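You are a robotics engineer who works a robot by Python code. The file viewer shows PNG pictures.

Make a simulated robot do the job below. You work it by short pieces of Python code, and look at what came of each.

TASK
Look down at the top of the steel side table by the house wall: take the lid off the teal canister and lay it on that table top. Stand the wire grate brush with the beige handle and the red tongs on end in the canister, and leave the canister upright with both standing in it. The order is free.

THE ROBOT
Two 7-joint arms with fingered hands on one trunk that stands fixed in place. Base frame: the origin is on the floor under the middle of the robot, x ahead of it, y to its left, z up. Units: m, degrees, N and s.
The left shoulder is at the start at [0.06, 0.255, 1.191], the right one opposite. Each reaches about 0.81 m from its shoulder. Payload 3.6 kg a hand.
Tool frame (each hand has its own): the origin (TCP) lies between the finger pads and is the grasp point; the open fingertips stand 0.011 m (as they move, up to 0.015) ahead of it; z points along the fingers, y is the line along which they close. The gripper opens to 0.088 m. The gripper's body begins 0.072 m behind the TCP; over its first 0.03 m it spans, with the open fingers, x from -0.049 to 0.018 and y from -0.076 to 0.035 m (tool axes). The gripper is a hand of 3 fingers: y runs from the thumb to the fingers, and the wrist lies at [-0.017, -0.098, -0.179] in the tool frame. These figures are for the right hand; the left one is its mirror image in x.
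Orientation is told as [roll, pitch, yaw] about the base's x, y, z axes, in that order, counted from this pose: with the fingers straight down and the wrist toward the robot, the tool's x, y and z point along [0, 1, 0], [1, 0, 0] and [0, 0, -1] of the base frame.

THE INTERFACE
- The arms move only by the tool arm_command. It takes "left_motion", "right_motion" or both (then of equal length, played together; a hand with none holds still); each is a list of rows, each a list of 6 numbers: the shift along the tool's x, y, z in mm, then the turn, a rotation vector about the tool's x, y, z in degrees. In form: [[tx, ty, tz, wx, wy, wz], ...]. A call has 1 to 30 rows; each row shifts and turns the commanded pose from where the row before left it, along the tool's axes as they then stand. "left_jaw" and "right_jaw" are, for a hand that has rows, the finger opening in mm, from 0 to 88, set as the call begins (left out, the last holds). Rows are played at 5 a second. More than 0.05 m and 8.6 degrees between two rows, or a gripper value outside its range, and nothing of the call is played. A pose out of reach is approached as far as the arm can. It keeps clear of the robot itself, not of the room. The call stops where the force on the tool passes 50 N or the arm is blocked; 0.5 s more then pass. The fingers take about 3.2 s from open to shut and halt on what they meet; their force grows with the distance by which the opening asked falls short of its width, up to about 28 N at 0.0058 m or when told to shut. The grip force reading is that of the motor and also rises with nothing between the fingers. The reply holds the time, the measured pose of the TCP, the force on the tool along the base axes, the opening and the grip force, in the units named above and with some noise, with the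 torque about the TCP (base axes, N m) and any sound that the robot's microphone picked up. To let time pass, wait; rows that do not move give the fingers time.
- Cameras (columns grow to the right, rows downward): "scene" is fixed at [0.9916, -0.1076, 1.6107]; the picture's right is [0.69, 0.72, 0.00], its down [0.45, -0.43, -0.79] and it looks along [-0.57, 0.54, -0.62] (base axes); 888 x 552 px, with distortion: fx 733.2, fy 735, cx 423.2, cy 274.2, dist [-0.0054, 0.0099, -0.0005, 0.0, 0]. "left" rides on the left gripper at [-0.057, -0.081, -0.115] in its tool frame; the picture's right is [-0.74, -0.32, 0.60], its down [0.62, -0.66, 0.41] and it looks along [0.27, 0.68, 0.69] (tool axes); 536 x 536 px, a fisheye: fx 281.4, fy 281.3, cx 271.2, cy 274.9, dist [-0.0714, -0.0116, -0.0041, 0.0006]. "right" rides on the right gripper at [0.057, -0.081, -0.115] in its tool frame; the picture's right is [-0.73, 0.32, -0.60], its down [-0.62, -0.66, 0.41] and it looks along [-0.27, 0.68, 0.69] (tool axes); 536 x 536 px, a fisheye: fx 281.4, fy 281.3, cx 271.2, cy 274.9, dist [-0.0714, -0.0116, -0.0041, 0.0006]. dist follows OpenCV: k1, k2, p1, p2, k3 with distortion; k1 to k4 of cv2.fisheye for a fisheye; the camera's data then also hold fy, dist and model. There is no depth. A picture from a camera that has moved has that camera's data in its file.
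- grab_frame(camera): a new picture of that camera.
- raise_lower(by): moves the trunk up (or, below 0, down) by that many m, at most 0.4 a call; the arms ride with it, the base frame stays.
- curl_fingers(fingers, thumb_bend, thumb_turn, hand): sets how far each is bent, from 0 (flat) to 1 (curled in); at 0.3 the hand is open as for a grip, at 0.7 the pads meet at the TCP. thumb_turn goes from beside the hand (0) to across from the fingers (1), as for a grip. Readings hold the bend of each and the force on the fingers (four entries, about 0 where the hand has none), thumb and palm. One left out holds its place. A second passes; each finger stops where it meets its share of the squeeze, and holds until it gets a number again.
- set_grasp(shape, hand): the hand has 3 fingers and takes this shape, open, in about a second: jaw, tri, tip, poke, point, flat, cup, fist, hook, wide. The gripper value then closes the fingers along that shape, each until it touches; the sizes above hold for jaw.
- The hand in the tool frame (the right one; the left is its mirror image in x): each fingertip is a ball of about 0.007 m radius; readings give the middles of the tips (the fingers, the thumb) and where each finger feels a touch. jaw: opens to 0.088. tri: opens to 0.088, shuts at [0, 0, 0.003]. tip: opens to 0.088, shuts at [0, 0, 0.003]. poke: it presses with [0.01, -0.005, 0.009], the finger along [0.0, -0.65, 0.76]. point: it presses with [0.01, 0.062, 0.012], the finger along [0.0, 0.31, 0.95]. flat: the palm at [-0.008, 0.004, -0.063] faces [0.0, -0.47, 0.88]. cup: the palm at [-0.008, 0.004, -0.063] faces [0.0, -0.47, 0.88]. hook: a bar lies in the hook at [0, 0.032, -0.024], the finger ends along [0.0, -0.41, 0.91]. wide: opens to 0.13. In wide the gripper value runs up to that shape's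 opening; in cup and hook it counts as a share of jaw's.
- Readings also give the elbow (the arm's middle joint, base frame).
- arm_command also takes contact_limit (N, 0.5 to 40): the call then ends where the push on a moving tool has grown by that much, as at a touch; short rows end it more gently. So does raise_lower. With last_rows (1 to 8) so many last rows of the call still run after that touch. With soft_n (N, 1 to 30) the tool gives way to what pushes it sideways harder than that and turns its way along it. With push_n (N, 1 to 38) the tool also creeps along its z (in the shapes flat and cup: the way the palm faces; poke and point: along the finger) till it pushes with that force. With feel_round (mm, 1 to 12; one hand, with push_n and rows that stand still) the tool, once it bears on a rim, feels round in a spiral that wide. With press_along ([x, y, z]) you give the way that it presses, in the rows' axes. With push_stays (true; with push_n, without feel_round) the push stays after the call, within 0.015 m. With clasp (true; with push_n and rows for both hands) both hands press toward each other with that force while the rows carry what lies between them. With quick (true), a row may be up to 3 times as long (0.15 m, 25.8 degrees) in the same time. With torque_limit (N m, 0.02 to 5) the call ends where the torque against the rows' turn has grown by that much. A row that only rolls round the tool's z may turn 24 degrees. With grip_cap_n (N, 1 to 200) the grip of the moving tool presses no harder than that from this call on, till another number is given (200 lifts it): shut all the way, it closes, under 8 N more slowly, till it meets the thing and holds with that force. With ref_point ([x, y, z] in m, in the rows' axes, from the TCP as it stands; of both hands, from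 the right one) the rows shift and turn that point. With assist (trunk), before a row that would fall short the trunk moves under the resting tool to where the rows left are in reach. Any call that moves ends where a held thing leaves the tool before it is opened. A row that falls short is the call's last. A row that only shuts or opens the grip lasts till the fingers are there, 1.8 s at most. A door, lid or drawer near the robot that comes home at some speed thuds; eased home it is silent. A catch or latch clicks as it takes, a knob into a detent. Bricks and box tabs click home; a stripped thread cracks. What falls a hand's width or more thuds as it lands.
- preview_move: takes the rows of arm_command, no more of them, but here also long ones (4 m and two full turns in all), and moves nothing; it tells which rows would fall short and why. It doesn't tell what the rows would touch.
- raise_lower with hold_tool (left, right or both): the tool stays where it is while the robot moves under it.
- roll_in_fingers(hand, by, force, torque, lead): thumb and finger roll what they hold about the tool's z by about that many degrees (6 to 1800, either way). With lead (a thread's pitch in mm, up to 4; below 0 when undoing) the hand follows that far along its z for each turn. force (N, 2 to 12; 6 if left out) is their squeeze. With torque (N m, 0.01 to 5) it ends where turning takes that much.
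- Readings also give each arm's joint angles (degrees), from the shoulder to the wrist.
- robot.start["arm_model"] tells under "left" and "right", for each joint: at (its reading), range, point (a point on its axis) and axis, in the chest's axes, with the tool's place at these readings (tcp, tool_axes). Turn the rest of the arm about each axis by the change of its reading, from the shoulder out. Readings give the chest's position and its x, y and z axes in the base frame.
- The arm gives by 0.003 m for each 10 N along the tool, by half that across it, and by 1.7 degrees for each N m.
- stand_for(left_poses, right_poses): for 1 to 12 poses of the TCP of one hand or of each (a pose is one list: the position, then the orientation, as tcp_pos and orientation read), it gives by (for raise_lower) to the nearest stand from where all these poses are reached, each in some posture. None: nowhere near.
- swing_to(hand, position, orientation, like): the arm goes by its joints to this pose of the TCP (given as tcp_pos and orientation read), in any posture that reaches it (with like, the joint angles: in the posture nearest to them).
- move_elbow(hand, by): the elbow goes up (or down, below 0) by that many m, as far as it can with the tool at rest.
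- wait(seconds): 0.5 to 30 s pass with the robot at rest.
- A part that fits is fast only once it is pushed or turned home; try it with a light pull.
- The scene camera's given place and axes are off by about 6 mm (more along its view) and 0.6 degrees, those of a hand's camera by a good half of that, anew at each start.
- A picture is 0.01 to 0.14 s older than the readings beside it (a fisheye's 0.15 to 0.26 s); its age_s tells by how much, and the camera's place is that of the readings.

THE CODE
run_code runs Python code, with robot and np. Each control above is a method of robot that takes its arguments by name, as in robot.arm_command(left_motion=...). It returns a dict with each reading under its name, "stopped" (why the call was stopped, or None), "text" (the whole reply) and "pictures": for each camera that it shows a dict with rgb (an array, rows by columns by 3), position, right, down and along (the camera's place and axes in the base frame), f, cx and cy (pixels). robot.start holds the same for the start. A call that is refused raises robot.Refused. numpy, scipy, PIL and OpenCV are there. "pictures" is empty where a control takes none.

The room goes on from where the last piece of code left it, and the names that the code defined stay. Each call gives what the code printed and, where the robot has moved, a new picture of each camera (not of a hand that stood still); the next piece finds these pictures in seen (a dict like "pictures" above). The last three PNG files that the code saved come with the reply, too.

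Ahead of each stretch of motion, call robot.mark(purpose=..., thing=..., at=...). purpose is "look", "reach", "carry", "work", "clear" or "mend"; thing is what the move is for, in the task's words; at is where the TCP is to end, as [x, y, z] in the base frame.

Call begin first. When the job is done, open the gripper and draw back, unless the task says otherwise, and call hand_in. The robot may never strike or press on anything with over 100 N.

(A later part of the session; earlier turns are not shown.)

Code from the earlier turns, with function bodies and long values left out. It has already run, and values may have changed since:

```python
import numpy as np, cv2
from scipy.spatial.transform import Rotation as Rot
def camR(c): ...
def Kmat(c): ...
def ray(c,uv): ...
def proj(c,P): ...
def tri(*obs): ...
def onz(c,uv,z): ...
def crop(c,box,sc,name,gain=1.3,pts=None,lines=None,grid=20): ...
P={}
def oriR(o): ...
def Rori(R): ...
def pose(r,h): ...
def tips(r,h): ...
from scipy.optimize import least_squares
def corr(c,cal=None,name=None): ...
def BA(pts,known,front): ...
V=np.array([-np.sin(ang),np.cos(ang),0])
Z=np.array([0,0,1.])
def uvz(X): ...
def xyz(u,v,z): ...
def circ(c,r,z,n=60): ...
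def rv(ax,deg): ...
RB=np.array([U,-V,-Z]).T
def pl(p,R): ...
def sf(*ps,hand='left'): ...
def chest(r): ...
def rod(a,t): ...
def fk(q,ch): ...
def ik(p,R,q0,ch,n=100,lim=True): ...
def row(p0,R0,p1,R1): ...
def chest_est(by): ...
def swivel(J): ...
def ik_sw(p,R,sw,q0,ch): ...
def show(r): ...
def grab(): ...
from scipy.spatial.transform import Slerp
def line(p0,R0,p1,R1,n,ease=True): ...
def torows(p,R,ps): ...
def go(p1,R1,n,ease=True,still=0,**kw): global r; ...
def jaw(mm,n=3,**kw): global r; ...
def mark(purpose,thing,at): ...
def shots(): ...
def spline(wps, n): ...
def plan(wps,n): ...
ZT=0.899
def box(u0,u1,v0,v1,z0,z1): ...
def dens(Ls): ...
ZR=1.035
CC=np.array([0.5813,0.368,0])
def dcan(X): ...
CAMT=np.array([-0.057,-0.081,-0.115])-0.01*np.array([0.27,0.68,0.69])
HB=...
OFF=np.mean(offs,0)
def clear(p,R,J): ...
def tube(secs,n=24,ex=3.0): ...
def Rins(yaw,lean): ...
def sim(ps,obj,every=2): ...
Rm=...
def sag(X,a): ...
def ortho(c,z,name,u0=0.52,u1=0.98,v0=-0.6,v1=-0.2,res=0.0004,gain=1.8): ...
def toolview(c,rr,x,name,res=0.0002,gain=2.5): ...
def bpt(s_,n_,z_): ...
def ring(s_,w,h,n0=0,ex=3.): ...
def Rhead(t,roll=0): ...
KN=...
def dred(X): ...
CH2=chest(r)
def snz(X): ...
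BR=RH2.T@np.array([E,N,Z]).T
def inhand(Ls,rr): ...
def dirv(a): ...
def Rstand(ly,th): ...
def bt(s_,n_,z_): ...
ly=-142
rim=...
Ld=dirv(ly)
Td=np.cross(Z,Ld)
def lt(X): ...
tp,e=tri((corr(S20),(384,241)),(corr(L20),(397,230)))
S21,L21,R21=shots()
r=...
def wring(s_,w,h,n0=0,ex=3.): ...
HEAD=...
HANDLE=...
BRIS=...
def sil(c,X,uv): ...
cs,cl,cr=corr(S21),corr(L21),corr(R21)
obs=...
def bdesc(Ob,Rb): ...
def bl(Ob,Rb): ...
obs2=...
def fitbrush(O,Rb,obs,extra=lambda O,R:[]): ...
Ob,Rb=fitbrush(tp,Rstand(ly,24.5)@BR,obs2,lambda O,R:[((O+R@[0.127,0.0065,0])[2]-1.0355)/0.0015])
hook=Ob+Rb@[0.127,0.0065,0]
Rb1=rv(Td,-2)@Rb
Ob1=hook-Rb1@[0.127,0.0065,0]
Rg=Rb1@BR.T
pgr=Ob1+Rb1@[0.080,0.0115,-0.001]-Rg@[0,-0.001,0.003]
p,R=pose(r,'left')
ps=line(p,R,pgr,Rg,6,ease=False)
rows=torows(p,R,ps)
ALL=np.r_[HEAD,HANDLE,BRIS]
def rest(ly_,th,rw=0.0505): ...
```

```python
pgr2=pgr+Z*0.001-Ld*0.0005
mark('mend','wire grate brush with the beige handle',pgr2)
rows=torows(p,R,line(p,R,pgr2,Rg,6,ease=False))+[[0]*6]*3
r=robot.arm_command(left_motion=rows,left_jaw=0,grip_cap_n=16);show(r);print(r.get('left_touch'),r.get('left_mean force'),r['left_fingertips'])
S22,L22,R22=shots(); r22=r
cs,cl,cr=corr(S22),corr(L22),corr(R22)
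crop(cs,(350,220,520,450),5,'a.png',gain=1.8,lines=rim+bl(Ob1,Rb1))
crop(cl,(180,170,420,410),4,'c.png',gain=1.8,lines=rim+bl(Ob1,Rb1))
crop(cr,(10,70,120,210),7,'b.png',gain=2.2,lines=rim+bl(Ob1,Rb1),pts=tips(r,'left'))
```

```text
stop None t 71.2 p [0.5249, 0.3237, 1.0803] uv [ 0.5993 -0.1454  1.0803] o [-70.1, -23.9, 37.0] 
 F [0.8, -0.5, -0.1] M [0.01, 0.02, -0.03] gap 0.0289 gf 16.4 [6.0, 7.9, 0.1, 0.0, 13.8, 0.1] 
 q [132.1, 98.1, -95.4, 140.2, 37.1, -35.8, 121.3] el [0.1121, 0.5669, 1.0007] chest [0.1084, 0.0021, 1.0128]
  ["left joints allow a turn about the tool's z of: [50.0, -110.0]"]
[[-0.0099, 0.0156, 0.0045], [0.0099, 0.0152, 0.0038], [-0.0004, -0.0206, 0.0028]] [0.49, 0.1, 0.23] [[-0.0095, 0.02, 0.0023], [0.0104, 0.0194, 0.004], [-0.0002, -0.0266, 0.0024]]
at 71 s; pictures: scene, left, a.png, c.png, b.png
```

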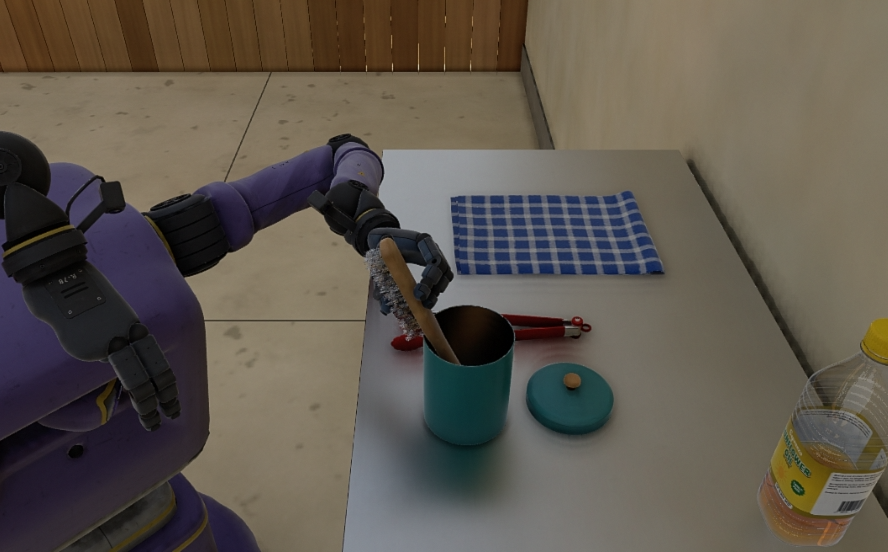

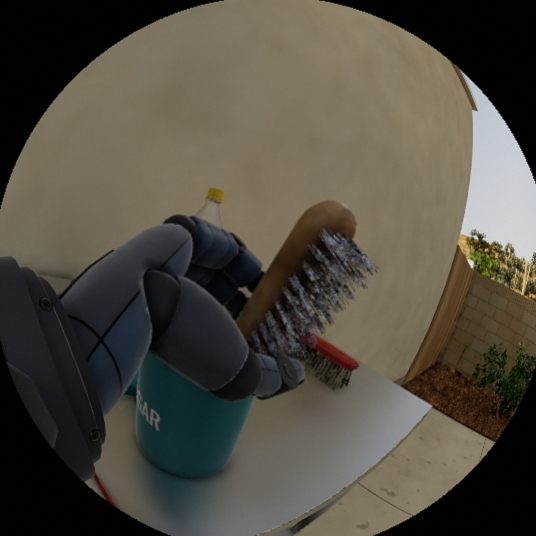

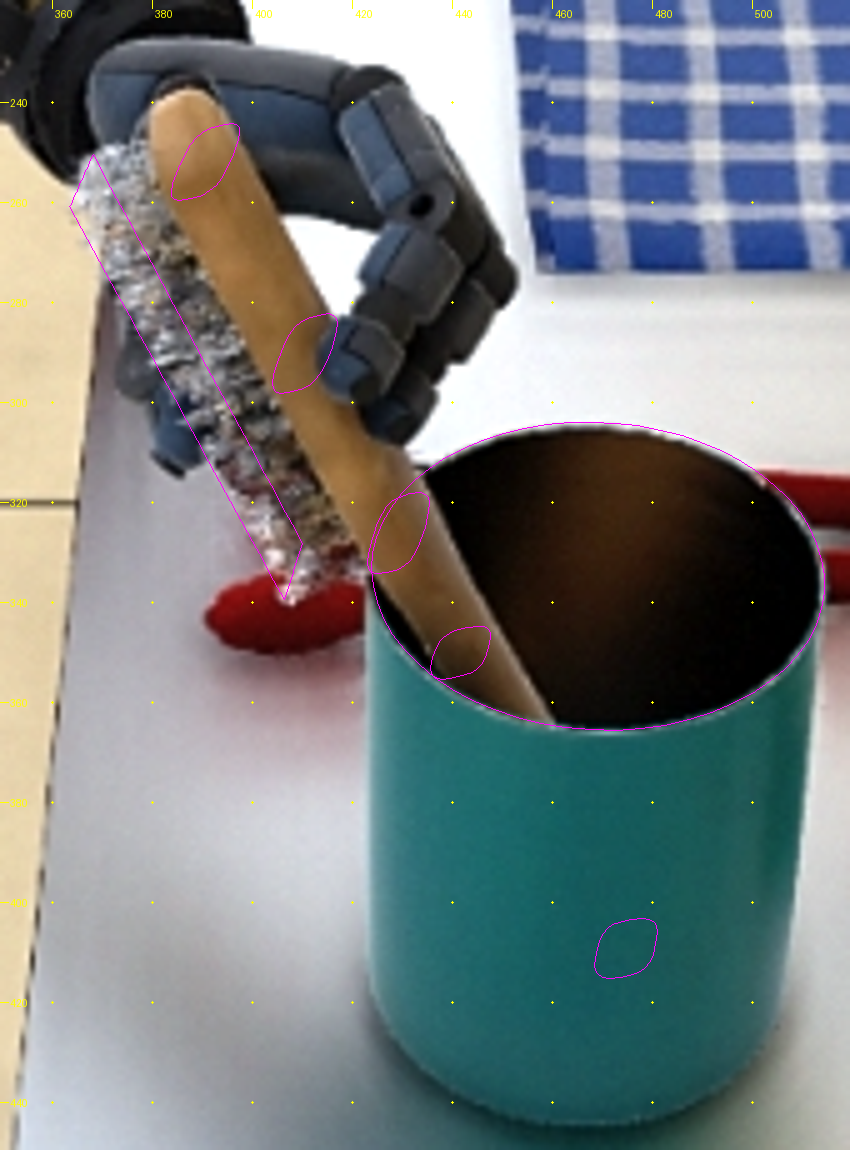

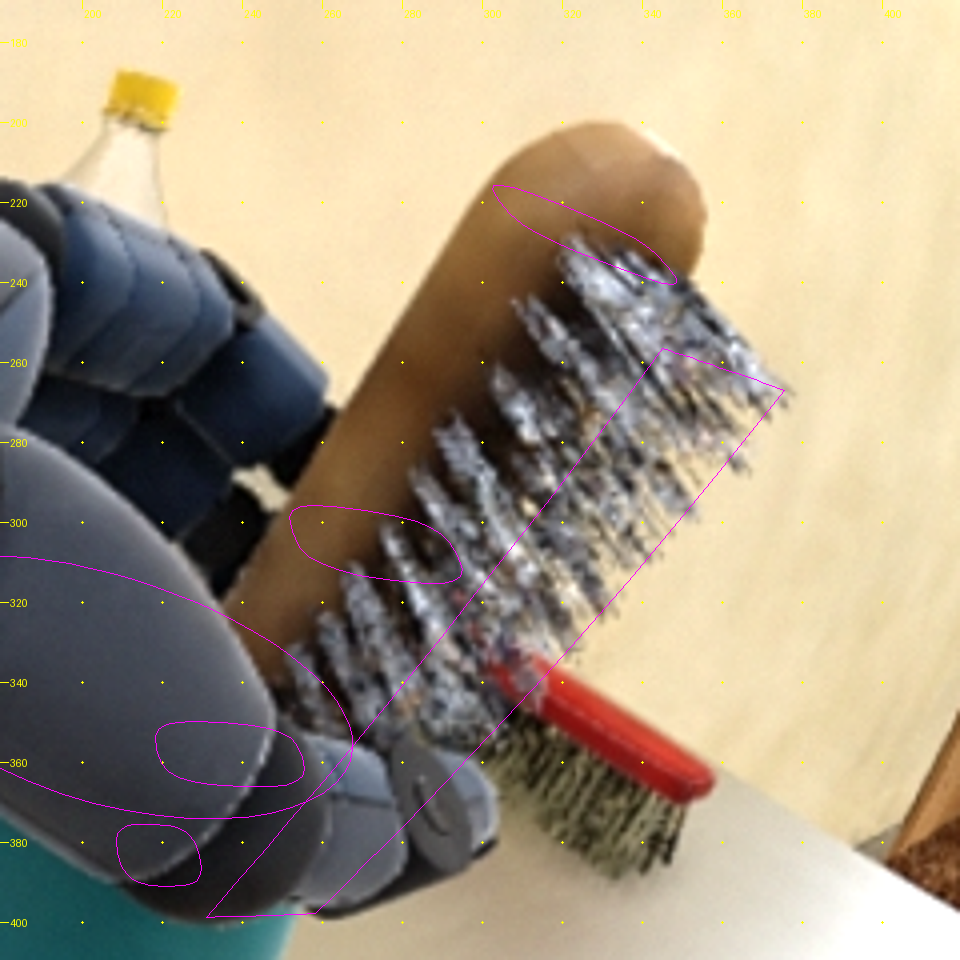

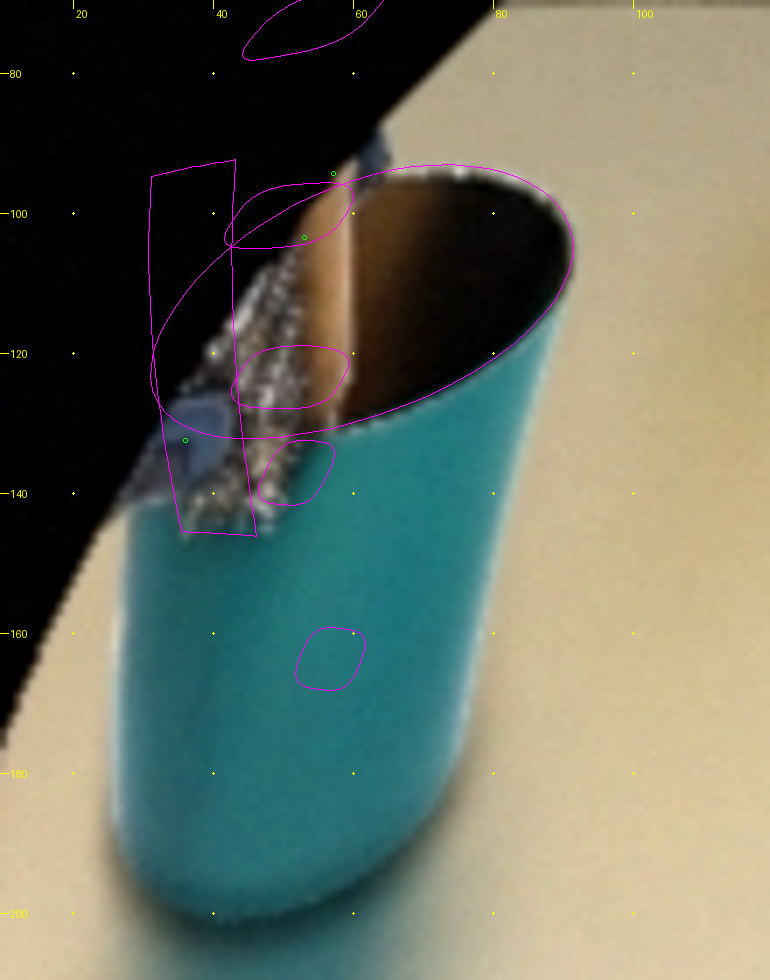

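```python
p,R=pose(r,'left'); Ob2=Ob1+Ld*0.001+Z*0.0005
BO2=R.T@(Ob2-p); BR2=R.T@Rb1
def tool_for(O,Rb_): R_=Rb_@BR2.T; return O-R_@BO2,R_
def wallgap(X,rw=0.0513):
    a=np.linalg.norm((X-CC)[:,:2],axis=1); b=X[:,2]-ZR
    d=np.where(b<0,np.where(a<0.052,rw-a,a-0.053),np.hypot(np.maximum(np.abs(a-0.052)-0.001,0),b)); return d.min()
ly2=-135; L2d=dirv(ly2); T2d=np.cross(Z,L2d)
Of,Rf,_,_=rest(ly2,23.0); Of=Of+T2d*0.004+L2d*0.002
pf,Rft=tool_for(Of,Rf)
wps=[(p+Z*0.012-Ld*0.002,R),(pf+Z*0.022+L2d*0.012,Slerp([0,1],Rot.from_matrix([R,Rft]))(0.6).as_matrix()),(pf+Z*0.02,Rft),(pf+Z*0.008,Rft)]
ps,rows,ok=plan(wps,14)
for pp,RR in ps:
    O=pp+RR@BO2;Rx=RR@BR2;print(lt(pp),round(wallgap(O+BRIS@Rx.T)*1000,1),round(wallgap(O+HANDLE@Rx.T)*1000,1),round((O+HANDLE@Rx.T)[:,2].min(),4))
sim(ps[-2:]+line(pf,Rft,pf-Rft[:,2]*0.06,Rft,2),np.array([[0,-0.026,0.002],[0,-0.035,0.002]]),1)
# tongs: grasp, then tips down beside the brush
for q0_ in [[110,70,-70,85,95,-85,-45],[110,70,-70,85,-85,85,135]]:
    pt=xyz(0.742,-0.009,0.917); q,e,J=ik_sw(pt-RB@OFF,RB,-20,np.array(q0_,float),CH2); print('grasp',q.round(),e,J[3])
    RT=Rins(ly2+90,0); ptt=CC-T2d*0.027+Z*1.23
    for i,(pp,RR) in enumerate(line(pt,RB,ptt,RT,20)+line(ptt,RT,ptt-Z*0.16,RT,4)+line(ptt-Z*0.16,RT,ptt-Z*0.16-T2d*0.07,RT,4)):
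        q,e,J=ik(pp-RR@OFF,RR,q,CH2)
        if i%4==3: print('   ',q.round(),round(e,4),uvz(J[3]),round(swivel(J)))
```

```text
max step 5.491032820188823 2.025652064470894 every row is in reach
[0.0715 0.0002 1.0834] 4.6 8.3 0.9109
[0.071  0.0002 1.0877] 8.2 8.8 0.9152
[0.0701 0.0002 1.0917] 11.4 9.7 0.9192
[0.0684 0.0007 1.0932] 12.2 11.3 0.9207
[0.0652 0.0028 1.0943] 12.0 14.0 0.9217
[0.0607 0.0057 1.0952] 11.0 17.6 0.9224
[0.0558 0.0081 1.0956] 9.6 14.3 0.9227
[0.0513 0.0085 1.0957] 9.0 11.2 0.9227
[0.0459 0.0078 1.0953] 8.8 7.1 0.9222
[0.0416 0.0073 1.0945] 9.8 3.5 0.9213
[0.0406 0.0071 1.0933] 9.6 2.6 0.9201
[0.0406 0.0071 1.0895] 7.5 2.6 0.9162
[0.0406 0.0071 1.085 ] 5.8 2.6 0.9118
[0.0406 0.0071 1.0818] 4.6 2.6 0.9085
[ 0.629 -0.156  1.085] [133.  91. -97. 139.  29. -51. 130.] 0.0 sw -9 elz 1.017 [154.  71. 152.  49.] obj 41 171
[ 0.629 -0.156  1.082] [133.  91. -97. 139.  28. -50. 131.] 0.0 sw -9 elz 1.016 [154.  70. 150.  47.] obj 38 168
[ 0.624 -0.128  1.084] [134.  97. -96. 141.  33. -48. 125.] 0.0 sw -13 elz 1.002 [177.  92. 166.  71.] obj 43 170
[ 0.619 -0.101  1.093] [136. 103. -92. 142.  41. -47. 118.] 0.0 sw -18 elz 0.988 [204. 120. 189. 101.] obj 61 180
grasp [ 80.  81. -42.  81. 109. -85. -44.] 5.540374960533239e-10 [0.1987 0.5584 0.9985]
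    [ 79.  84. -39.  85. 116. -79. -54.] 0.0 [0.5281 0.2651 1.0069] -21
    [ 80.  85. -34.  87. 129. -74. -76.] 0.0 [0.5239 0.2712 1.0128] -25
    [  85.   77.  -27.   81.  139.  -78. -100.] 0.0 [0.5453 0.2367 1.0034] -38
    [  96.   62.  -23.   69.  140.  -90. -118.] 0.0 [0.5729 0.1661 1.0103] -55
    [ 106.   53.  -23.   57.  139.  -99. -129.] 0.0 [0.5801 0.118  1.0365] -64
    [  67.   63.  -13.   76.  149.  -90. -147.] 0.0 [0.5587 0.1852 0.9385] -44
    [  55.   71.   -4.   76.  157.  -95. -150.] 0.0 [0.5402 0.2343 0.9503] -38
grasp [ 80.  81. -42.  81. -71.  85. 136.] 2.9308625154312936e-11 [0.1987 0.5584 0.9985]
    [ 79.  84. -39.  85. -64.  79. 126.] 0.0 [0.5281 0.2652 1.0069] -21
    [ 80.  85. -34.  87. -51.  74. 104.] 0.0 [0.5238 0.2712 1.0128] -25
    [ 85.  77. -27.  81. -41.  78.  80.] 0.0 [0.5453 0.2367 1.0034] -38
    [ 96.  62. -23.  69. -40.  90.  62.] 0.0 [0.5729 0.1661 1.0102] -55
    [106.  53. -23.  57. -41.  98.  51.] 0.0 [0.5801 0.118  1.0364] -64
    [ 67.  62. -13.  76. -31.  90.  33.] 0.0 [0.5587 0.1852 0.9384] -44
    [ 55.  71.  -4.  76. -23.  95.  30.] 0.0 [0.5402 0.2343 0.9503] -38
at 71 s; pictures: scene
```

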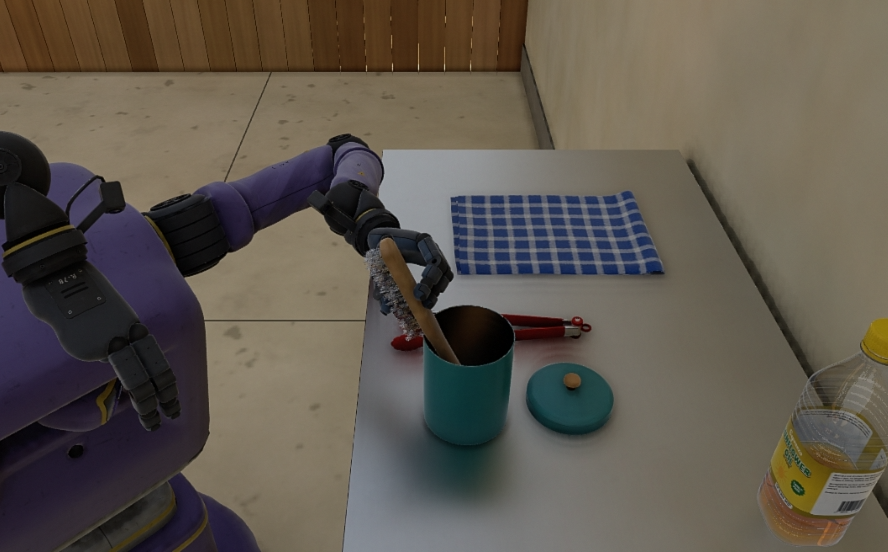

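```python
mark('mend','wire grate brush with the beige handle',pf)
r=robot.arm_command(left_motion=rows,contact_limit=4);show(r)
S23,L23,R23=shots(); r23=r
p,R=pose(r,'left');O=p+R@BO2;Rx=R@BR2;print(lt(p),lt(pf))
cs,cl,cr=corr(S23),corr(L23),corr(R23)
crop(cs,(370,220,540,450),5,'a.png',gain=1.8,lines=rim+bl(O,Rx)+[circ(CC,0.053,ZT+.002)])
crop(cr,(10,70,120,210),7,'b.png',gain=2.2,lines=rim+bl(O,Rx),pts=tips(r,'left'))
```

```text
stop None t 74.4 p [0.5545, 0.3366, 1.0821] uv [ 0.6293 -0.1574  1.0821] o [-69.0, -23.4, 46.9] 
 F [-1.1, -1.0, -2.0] M [-0.06, 0.05, 0.02] gap 0.027 gf 16.2 [8.8, 7.1, 0.1, 0.1, 16.7, 0.0] 
 q [130.2, 91.2, -94.1, 138.8, 28.4, -49.9, 130.1] el [0.1501, 0.5668, 1.0148] chest [0.1085, 0.0021, 1.0128]
  ["left joints allow a turn about the tool's z of: [40.0, -80.0]"]
[0.0405 0.0082 1.0821] [0.0406 0.0071 1.0738]
at 74 s; pictures: scene, left, a.png, b.png
```

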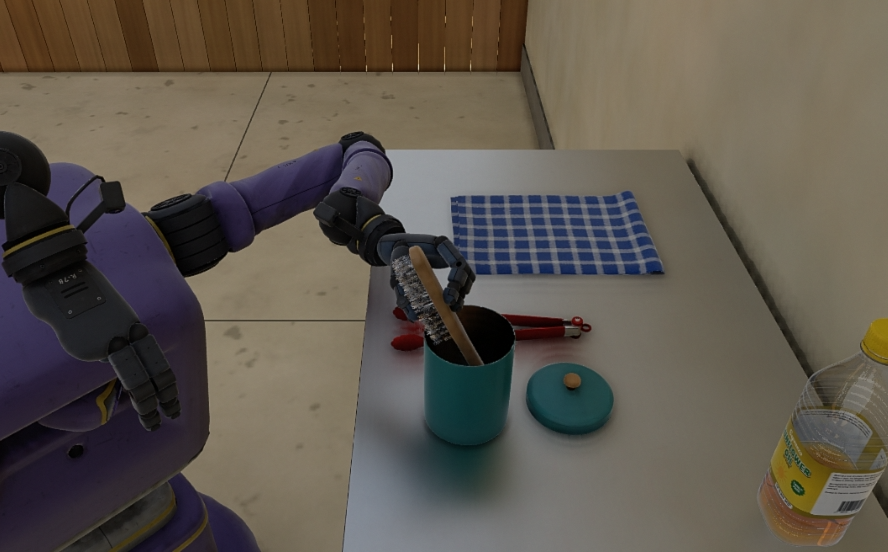

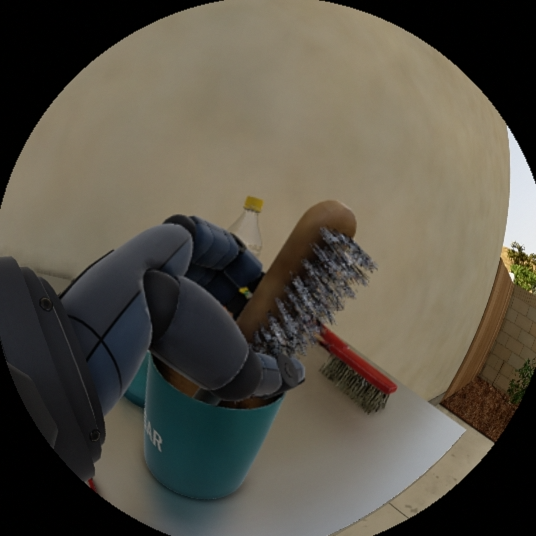

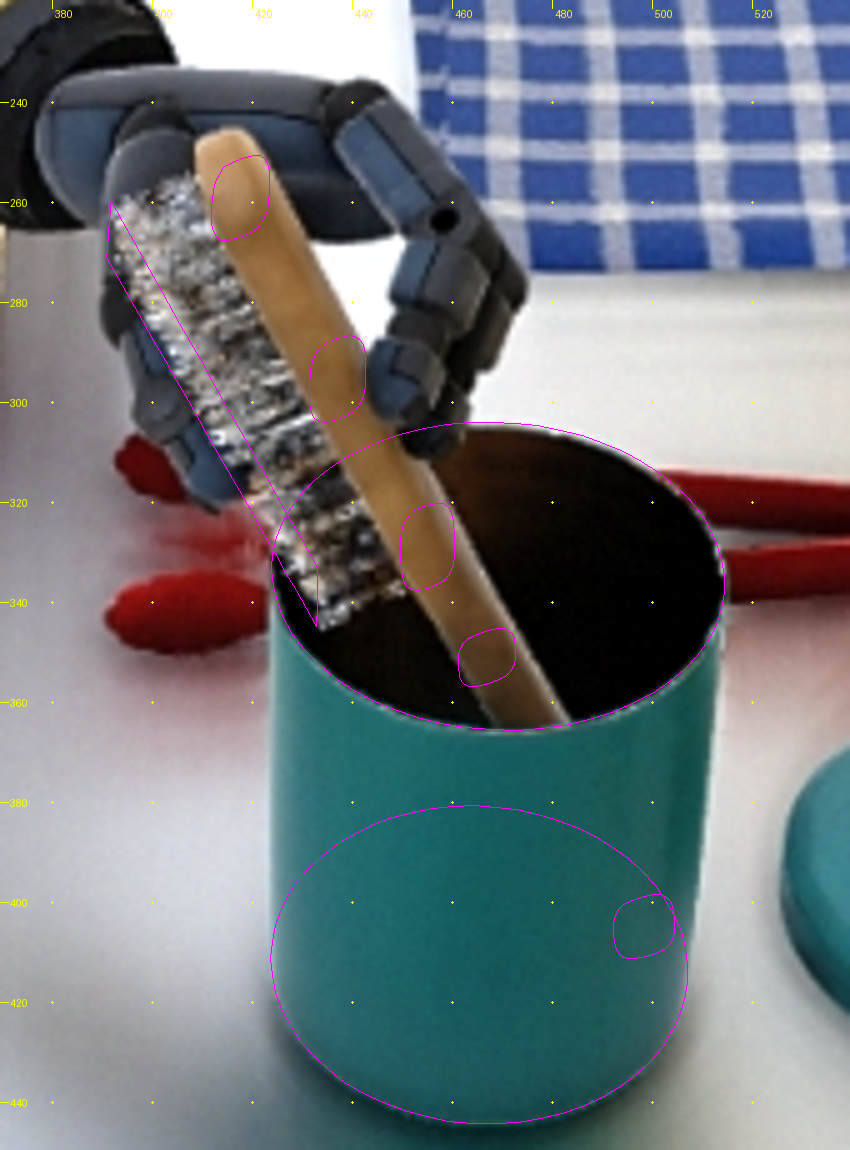

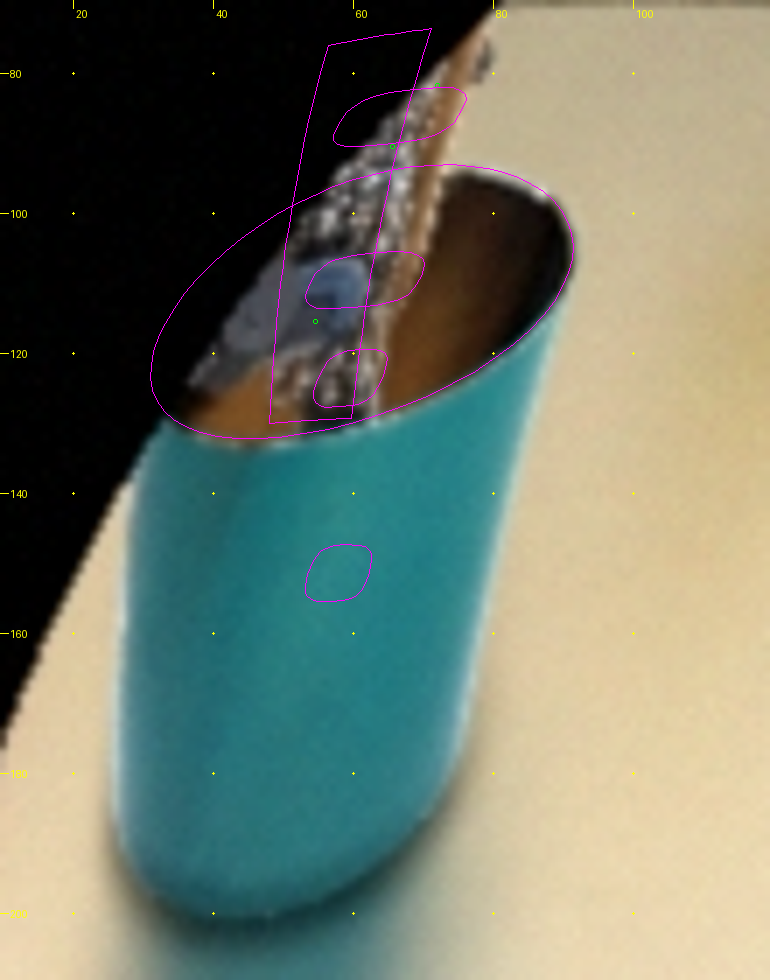

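```python
r=robot.arm_command(left_motion=[list(R.T@(-Z*d))+[0,0,0] for d in [2.5,2.5,2,1.5,1.5,1.5,1.5,1.5]],contact_limit=2);show(r)
p,R=pose(r,'left');O=p+R@BO2;Rx=R@BR2;print(lt(p),(O+HANDLE@Rx.T)[:,2].min())
if r['stopped'] and p[2]<pf[2]+0.004:
    mark('clear','wire grate brush with the beige handle',p-R[:,2]*0.06)
    jaw(60,n=8)
S24,L24,R24=shots(); r24=r
cs,cl,cr=corr(S24),corr(L24),corr(R24)
crop(cs,(370,220,540,450),5,'a.png',gain=1.8,lines=rim+bl(O,Rx)+[circ(CC,0.053,ZT+.002)])
crop(cr,(10,70,120,210),7,'b.png',gain=2.2,lines=rim+bl(O,Rx),pts=tips(r,'left'))
```

```text
stop stopped in row 7 (left hand): the force on the tool changed by as much as was asked; the commanded pose now lies on the row's line, as far along as the tool got t 76.3 p [0.553, 0.3372, 1.0732] uv [ 0.6287 -0.1559  1.0732] o [-68.9, -23.5, 46.9] 
 F [0.1, -0.3, 0.8] M [0.01, 0.05, 0.05] gap 0.027 gf 16.1 [8.6, 8.2, 0.0, 0.1, 16.3, 0.1] 
 q [128.9, 91.8, -94.8, 139.5, 25.9, -49.3, 131.6] el [0.1439, 0.5669, 1.0149] chest [0.1085, 0.0021, 1.0128]
  ["left joints allow a turn about the tool's z of: [40.0, -80.0]", "stopped in row 7 (left hand): the force on the tool changed by as much as was asked; the commanded pose now lies on the row's line, as far along as the tool got"]
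[0.0413 0.0068 1.0732] 0.8999912403961343
stop None t 78.8 p [0.5529, 0.3371, 1.0734] uv [ 0.6285 -0.1559  1.0734] o [-69.0, -23.5, 46.9] 
 F [0.3, 0.5, 0.4] M [-0.02, -0.02, -0.04] gap 0.0591 gf 0.1 [0.1, 0.1, 0.1, 0.0, 0.1, 0.0] 
 q [128.8, 91.8, -94.9, 139.5, 25.6, -49.3, 131.7] el [0.1439, 0.5669, 1.0149] chest [0.1085, 0.0021, 1.0128]
  ["left joints allow a turn about the tool's z of: [40.0, -80.0]"]
[[-0.0101, 0.0382, 0.0041], [0.0094, 0.0377, 0.0041], [0.0003, -0.0379, 0.0022]]
at 79 s; pictures: scene, left, a.png, b.png
```

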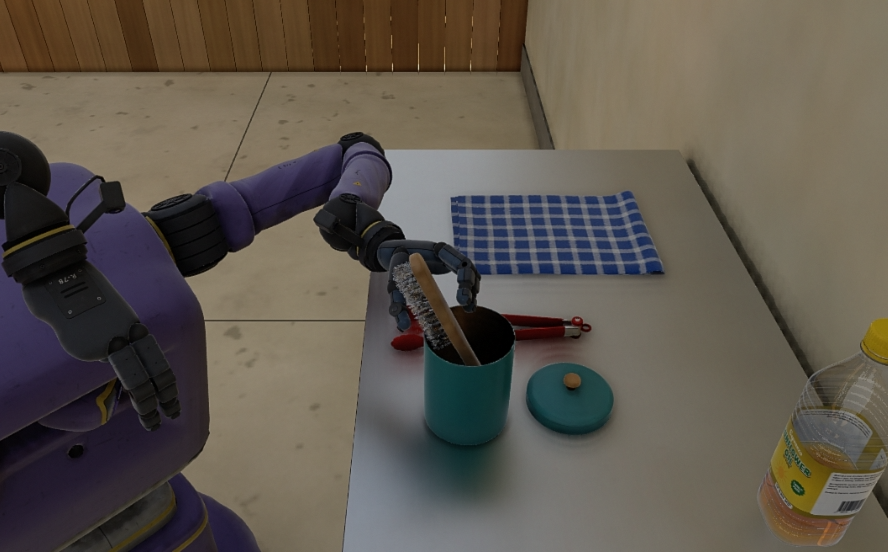

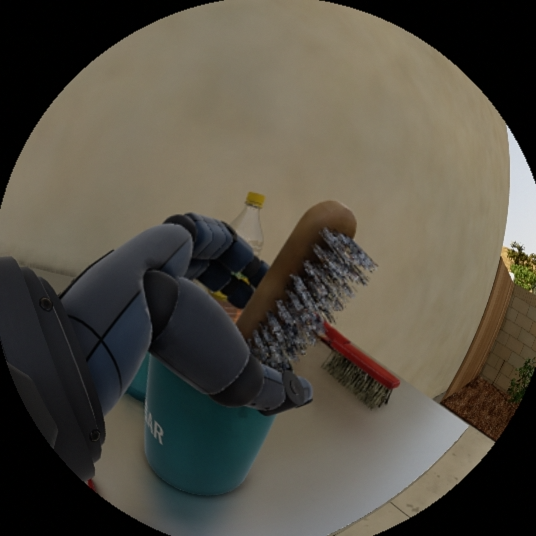

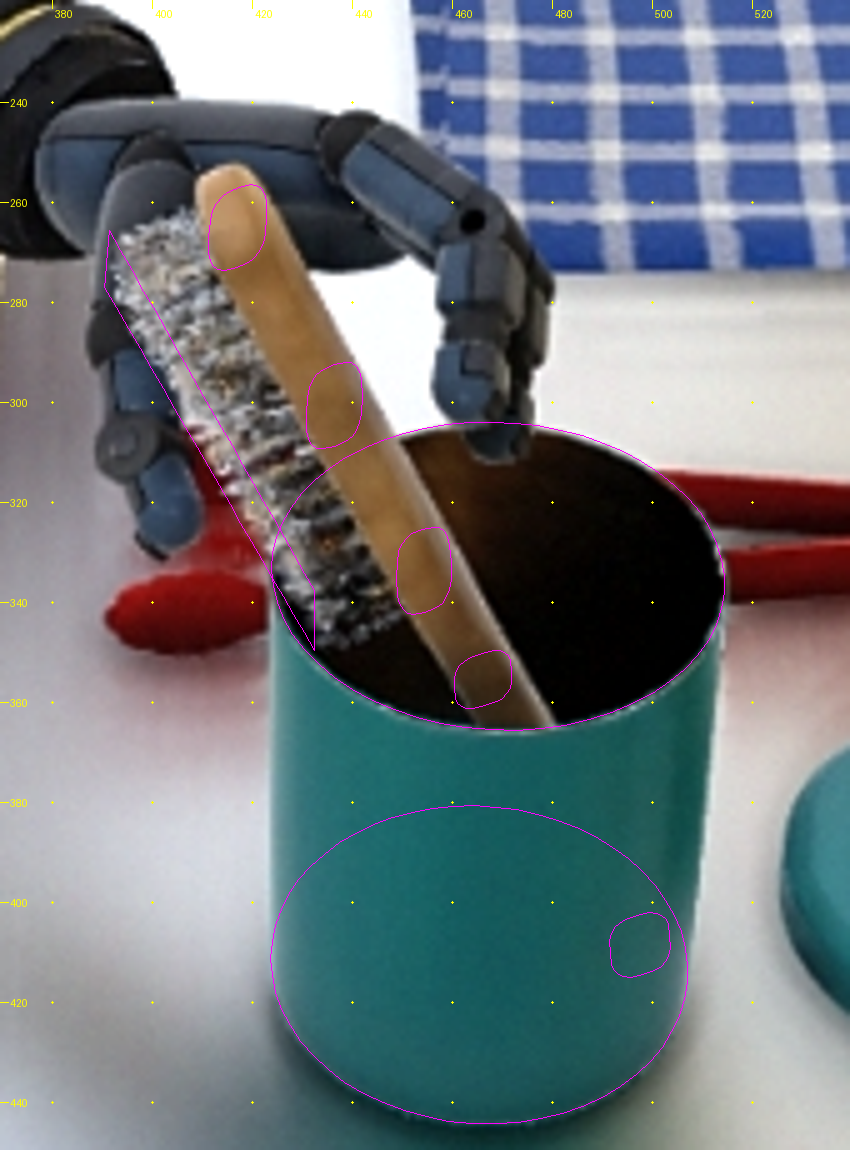

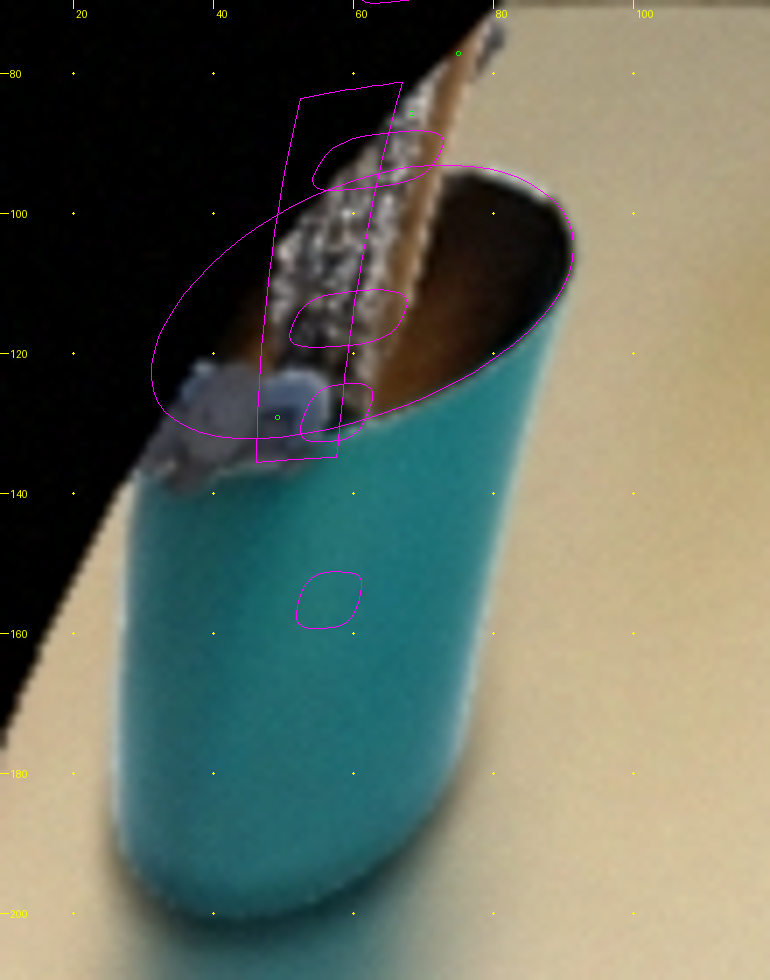

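```python
OB_,RB_=O+T2d*0.002,Rx
BRW=OB_+np.concatenate([wring(s_,0.028,0.0135) for s_ in np.linspace(0.003,0.14,20)]+[wring(s_,0.019,0.016,-0.002) for s_ in np.linspace(0.15,0.268,18)]+[BRIS])@RB_.T
HP=np.r_[KN,HB,[[x,y,z] for x in (-0.009,0.009) for y,z in [(-0.046,0.005),(-0.031,0.005),(-0.038,0.01),(-0.048,-0.02),(-0.03,-0.02),(-0.048,-0.05)]],[[x,0.035,0.011] for x in (-0.015,0.015)],[CAMT]]
from scipy.spatial import cKDTree
tb=cKDTree(BRW)
RTg=rv(V,5)@RB; ptg=xyz(0.742,-0.011,0.9168); pt0=ptg+Z*0.05
p,R=pose(r,'left'); sl=Slerp([0,1],Rot.from_matrix([R,RTg]));print(np.degrees(Rot.from_matrix(RTg@R.T).magnitude()))
pw=p-R[:,2]*0.05
psA=line(p,R,pw,R,5); psB=spline([(pw,R),(xyz(0.68,-0.035,1.07),Rm(0.45)),(pt0,RTg)],26)
sim(psA+psB,HP,3); print([round(tb.query(pp+HP@RR.T)[0].min()*1000) for pp,RR in psA+psB])
print(robot.preview_move(left_motion=torows(p,R,psA[1:]+psB))['text'])
a=np.array(torows(pw,R,psB));print(np.linalg.norm(a[:,3:],axis=1).max())
q=np.array(r['left_joint angles'])
for pp,RR in psA+psB+line(pt0,RTg,ptg,RTg,2): q,e,J=ik(pp-RR@OFF,RR,q,CH2)
print('grasp',q.round(),uvz(J[3]),swivel(J))
for b in np.linspace(0,0.16,9): q,e,J=ik(ptg+Z*b-RTg@OFF,RTg,q,chest_est(b-0.18))
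print('up',q.round(),uvz(J[3]),swivel(J)); chu=chest_est(-0.02)
RT=Rins(-45,5); ptt=CC-T2d*0.027+Z*1.23
for i,(pp,RR) in enumerate(line(ptg+Z*0.16,RTg,ptt,RT,20)+line(ptt,RT,ptt-Z*0.16,RT,4)+line(ptt-Z*0.16,RT,ptt-Z*0.16-T2d*0.07,RT,4)):
    q,e,J=ik(pp-RR@OFF,RR,q,chu)
    if i%4==3: print('   ',q.round(),round(e,4),uvz(J[3]),round(swivel(J)))
```

```text
97.97782404018291
[ 0.623 -0.126  1.084] [131.  98. -92. 141.  34. -47. 125.] 0.0 sw -13 elz 1.002 [179.  94. 168.  73.] obj 35 136
[ 0.622 -0.106  1.09 ] [131. 102. -89. 141.  42. -44. 117.] 0.0 sw -16 elz 0.994 [197. 113. 182.  94.] obj 46 143
[ 0.633 -0.09   1.089] [129. 105. -85. 135.  59. -37.  95.] 0.0 sw -18 elz 0.991 [207. 122. 185. 108.] obj 47 147
[ 0.648 -0.067  1.085] [125. 106. -81. 126.  89. -34.  59.] 0.0 sw -20 elz 0.994 [222. 137. 192. 127.] obj 55 153
[ 0.667 -0.045  1.077] [128. 103. -81. 113. 112. -45.  25.] 0.0 sw -23 elz 0.996 [240. 154. 201. 141.] obj 60 148
[ 0.686 -0.031  1.066] [129.  97. -82. 100. 122. -59.   3.] 0.0 sw -24 elz 1.009 [249. 163. 204. 140.] obj 57 139
[ 0.705 -0.022  1.044] [129.  90. -82.  89. 124. -72. -13.] 0.0 sw -24 elz 1.023 [249. 162. 201. 122.] obj 49 121
[ 0.721 -0.015  1.017] [128.  85. -84.  80. 123. -81. -26.] 0.0 sw -21 elz 1.033 [238. 153. 192.  99.] obj 51 98
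[ 0.733 -0.012  0.99 ] [126.  81. -85.  75. 120. -86. -36.] 0.0 sw -19 elz 1.039 [222. 141. 181.  80.] obj 48 76
[ 0.74  -0.011  0.971] [125.  78. -87.  72. 118. -89. -42.] 0.0001 sw -16 elz 1.041 [208. 132. 173.  71.] obj 48 60
[10, 11, 18, 27, 31, 34, 38, 42, 48, 53, 59, 66, 72, 77, 83, 87, 90, 93, 95, 96, 97, 98, 98, 100, 101, 99, 98, 96, 95, 93, 92]
every row is in reach
left fingertips at the last pose, as now bent (base frame): [[0.55, 0.485, 0.963], [0.564, 0.499, 0.961], [0.503, 0.546, 0.964]]
5.158129072461216
grasp [119.  81. -89.  76. 119. -82. -47.] [0.5389 0.247  1.0281] -9.853263668490218
up [111.  68. -93.  59. 122. -82. -52.] [0.5245 0.2301 1.2034] -5.838291656310258
    [110.  73. -90.  67. 126. -76. -62.] 0.0 [0.5167 0.2523 1.1983] -9
    [106.  77. -84.  74. 137. -69. -87.] 0.0 [0.5082 0.2723 1.1902] -11
    [ 101.   76.  -78.   73.  154.  -71. -121.] 0.0 [0.5116 0.2661 1.1839] -12
    [  98.   69.  -73.   65.  163.  -82. -147.] 0.0 [0.5255 0.2319 1.1807] -15
    [  97.   62.  -69.   57.  164.  -91. -160.] 0.0002 [0.5347 0.198  1.1803] -19
    [  62.   58.  -41.   58.  152.  -92. -172.] 0.0002 [0.5226 0.1988 1.0862] -24
    [  51.   65.  -30.   60.  153.  -98. -172.] 0.0002 [0.5089 0.2417 1.0841] -24
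at 79 s; pictures: scene
```

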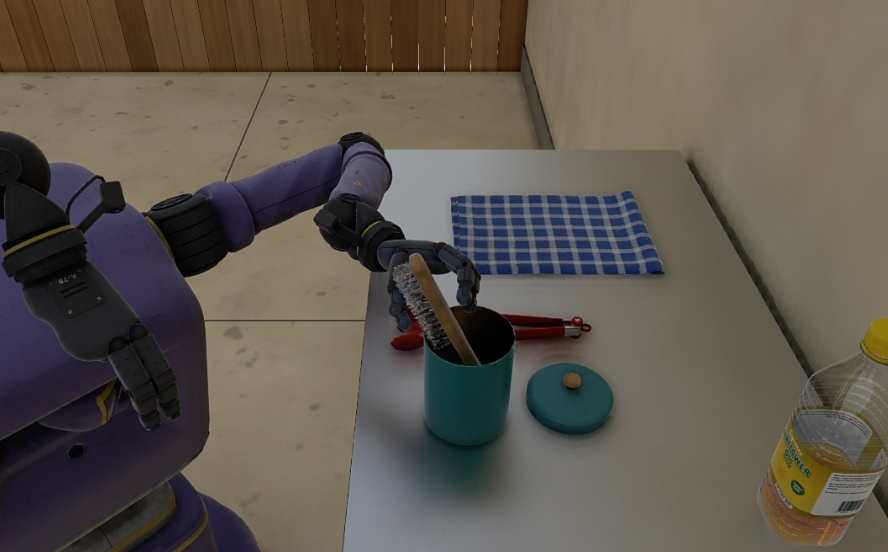

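```python
r=robot.arm_command(left_motion=torows(p,R,psA));show(r)
if r['stopped'] is None:
    mark('reach','red tongs',ptg)
    psB=spline([(pw,R),(xyz(0.68,-0.035,1.07),Rm(0.45)),(pt0,RTg)],20)
    r=robot.arm_command(left_motion=torows(pw,R,psB),left_jaw=54);show(r)
    S25,L25,R25=shots(); r25=r
    cs,cl,cr=corr(S25),corr(L25),corr(R25)
    TP=np.array([P[k] for k in ['tpivot','ttip1','ttip2','tsil1','tsil2','tgrip1']])
    crop(cs,(370,200,620,450),5,'a.png',gain=1.8,lines=rim+bl(OB_,RB_),pts=TP)
    crop(cl,(150,130,536,450),4,'b.png',gain=1.6,pts=np.r_[TP,tips(r,'left')])
    ortho(cl,0.914,'c.png',u0=0.54,u1=0.88,v0=-0.09,v1=0.07,res=0.00025,gain=1.5)
```

```text
stop None t 80.3 p [0.5156, 0.3632, 1.0878] uv [ 0.6208 -0.111   1.0878] o [-69.0, -23.5, 46.9] 
 F [-0.4, 0.2, 0.2] M [0.0, -0.03, 0.02] gap 0.0591 gf 0.0 [0.0, 0.0, 0.1, 0.1, 0.0, 0.0] 
 q [130.3, 101.3, -89.1, 142.1, 38.1, -46.0, 121.1] el [0.0961, 0.5648, 0.998] chest [0.1083, 0.0021, 1.0128]
  ["left joints allow a turn about the tool's z of: [360.0, -90.0]"]
stop None t 84.6 p [0.5308, 0.5205, 0.9675] uv [ 0.7433 -0.0112  0.9675] o [-4.8, -0.2, -44.4] 
 F [0.4, 0.0, -0.5] M [0.03, 0.0, -0.04] gap 0.0547 gf 0.1 [0.0, 0.0, 0.0, 0.0, 0.0, 0.0] 
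 q [124.3, 77.8, -86.2, 72.3, 117.6, -89.1, -43.0] el [0.214, 0.5546, 1.0394] chest [0.1089, 0.0024, 1.0126]
  ["left joints allow a turn about the tool's z of: [40.0, -180.0]"]
at 85 s; pictures: scene, left, a.png, b.png, c.png
```

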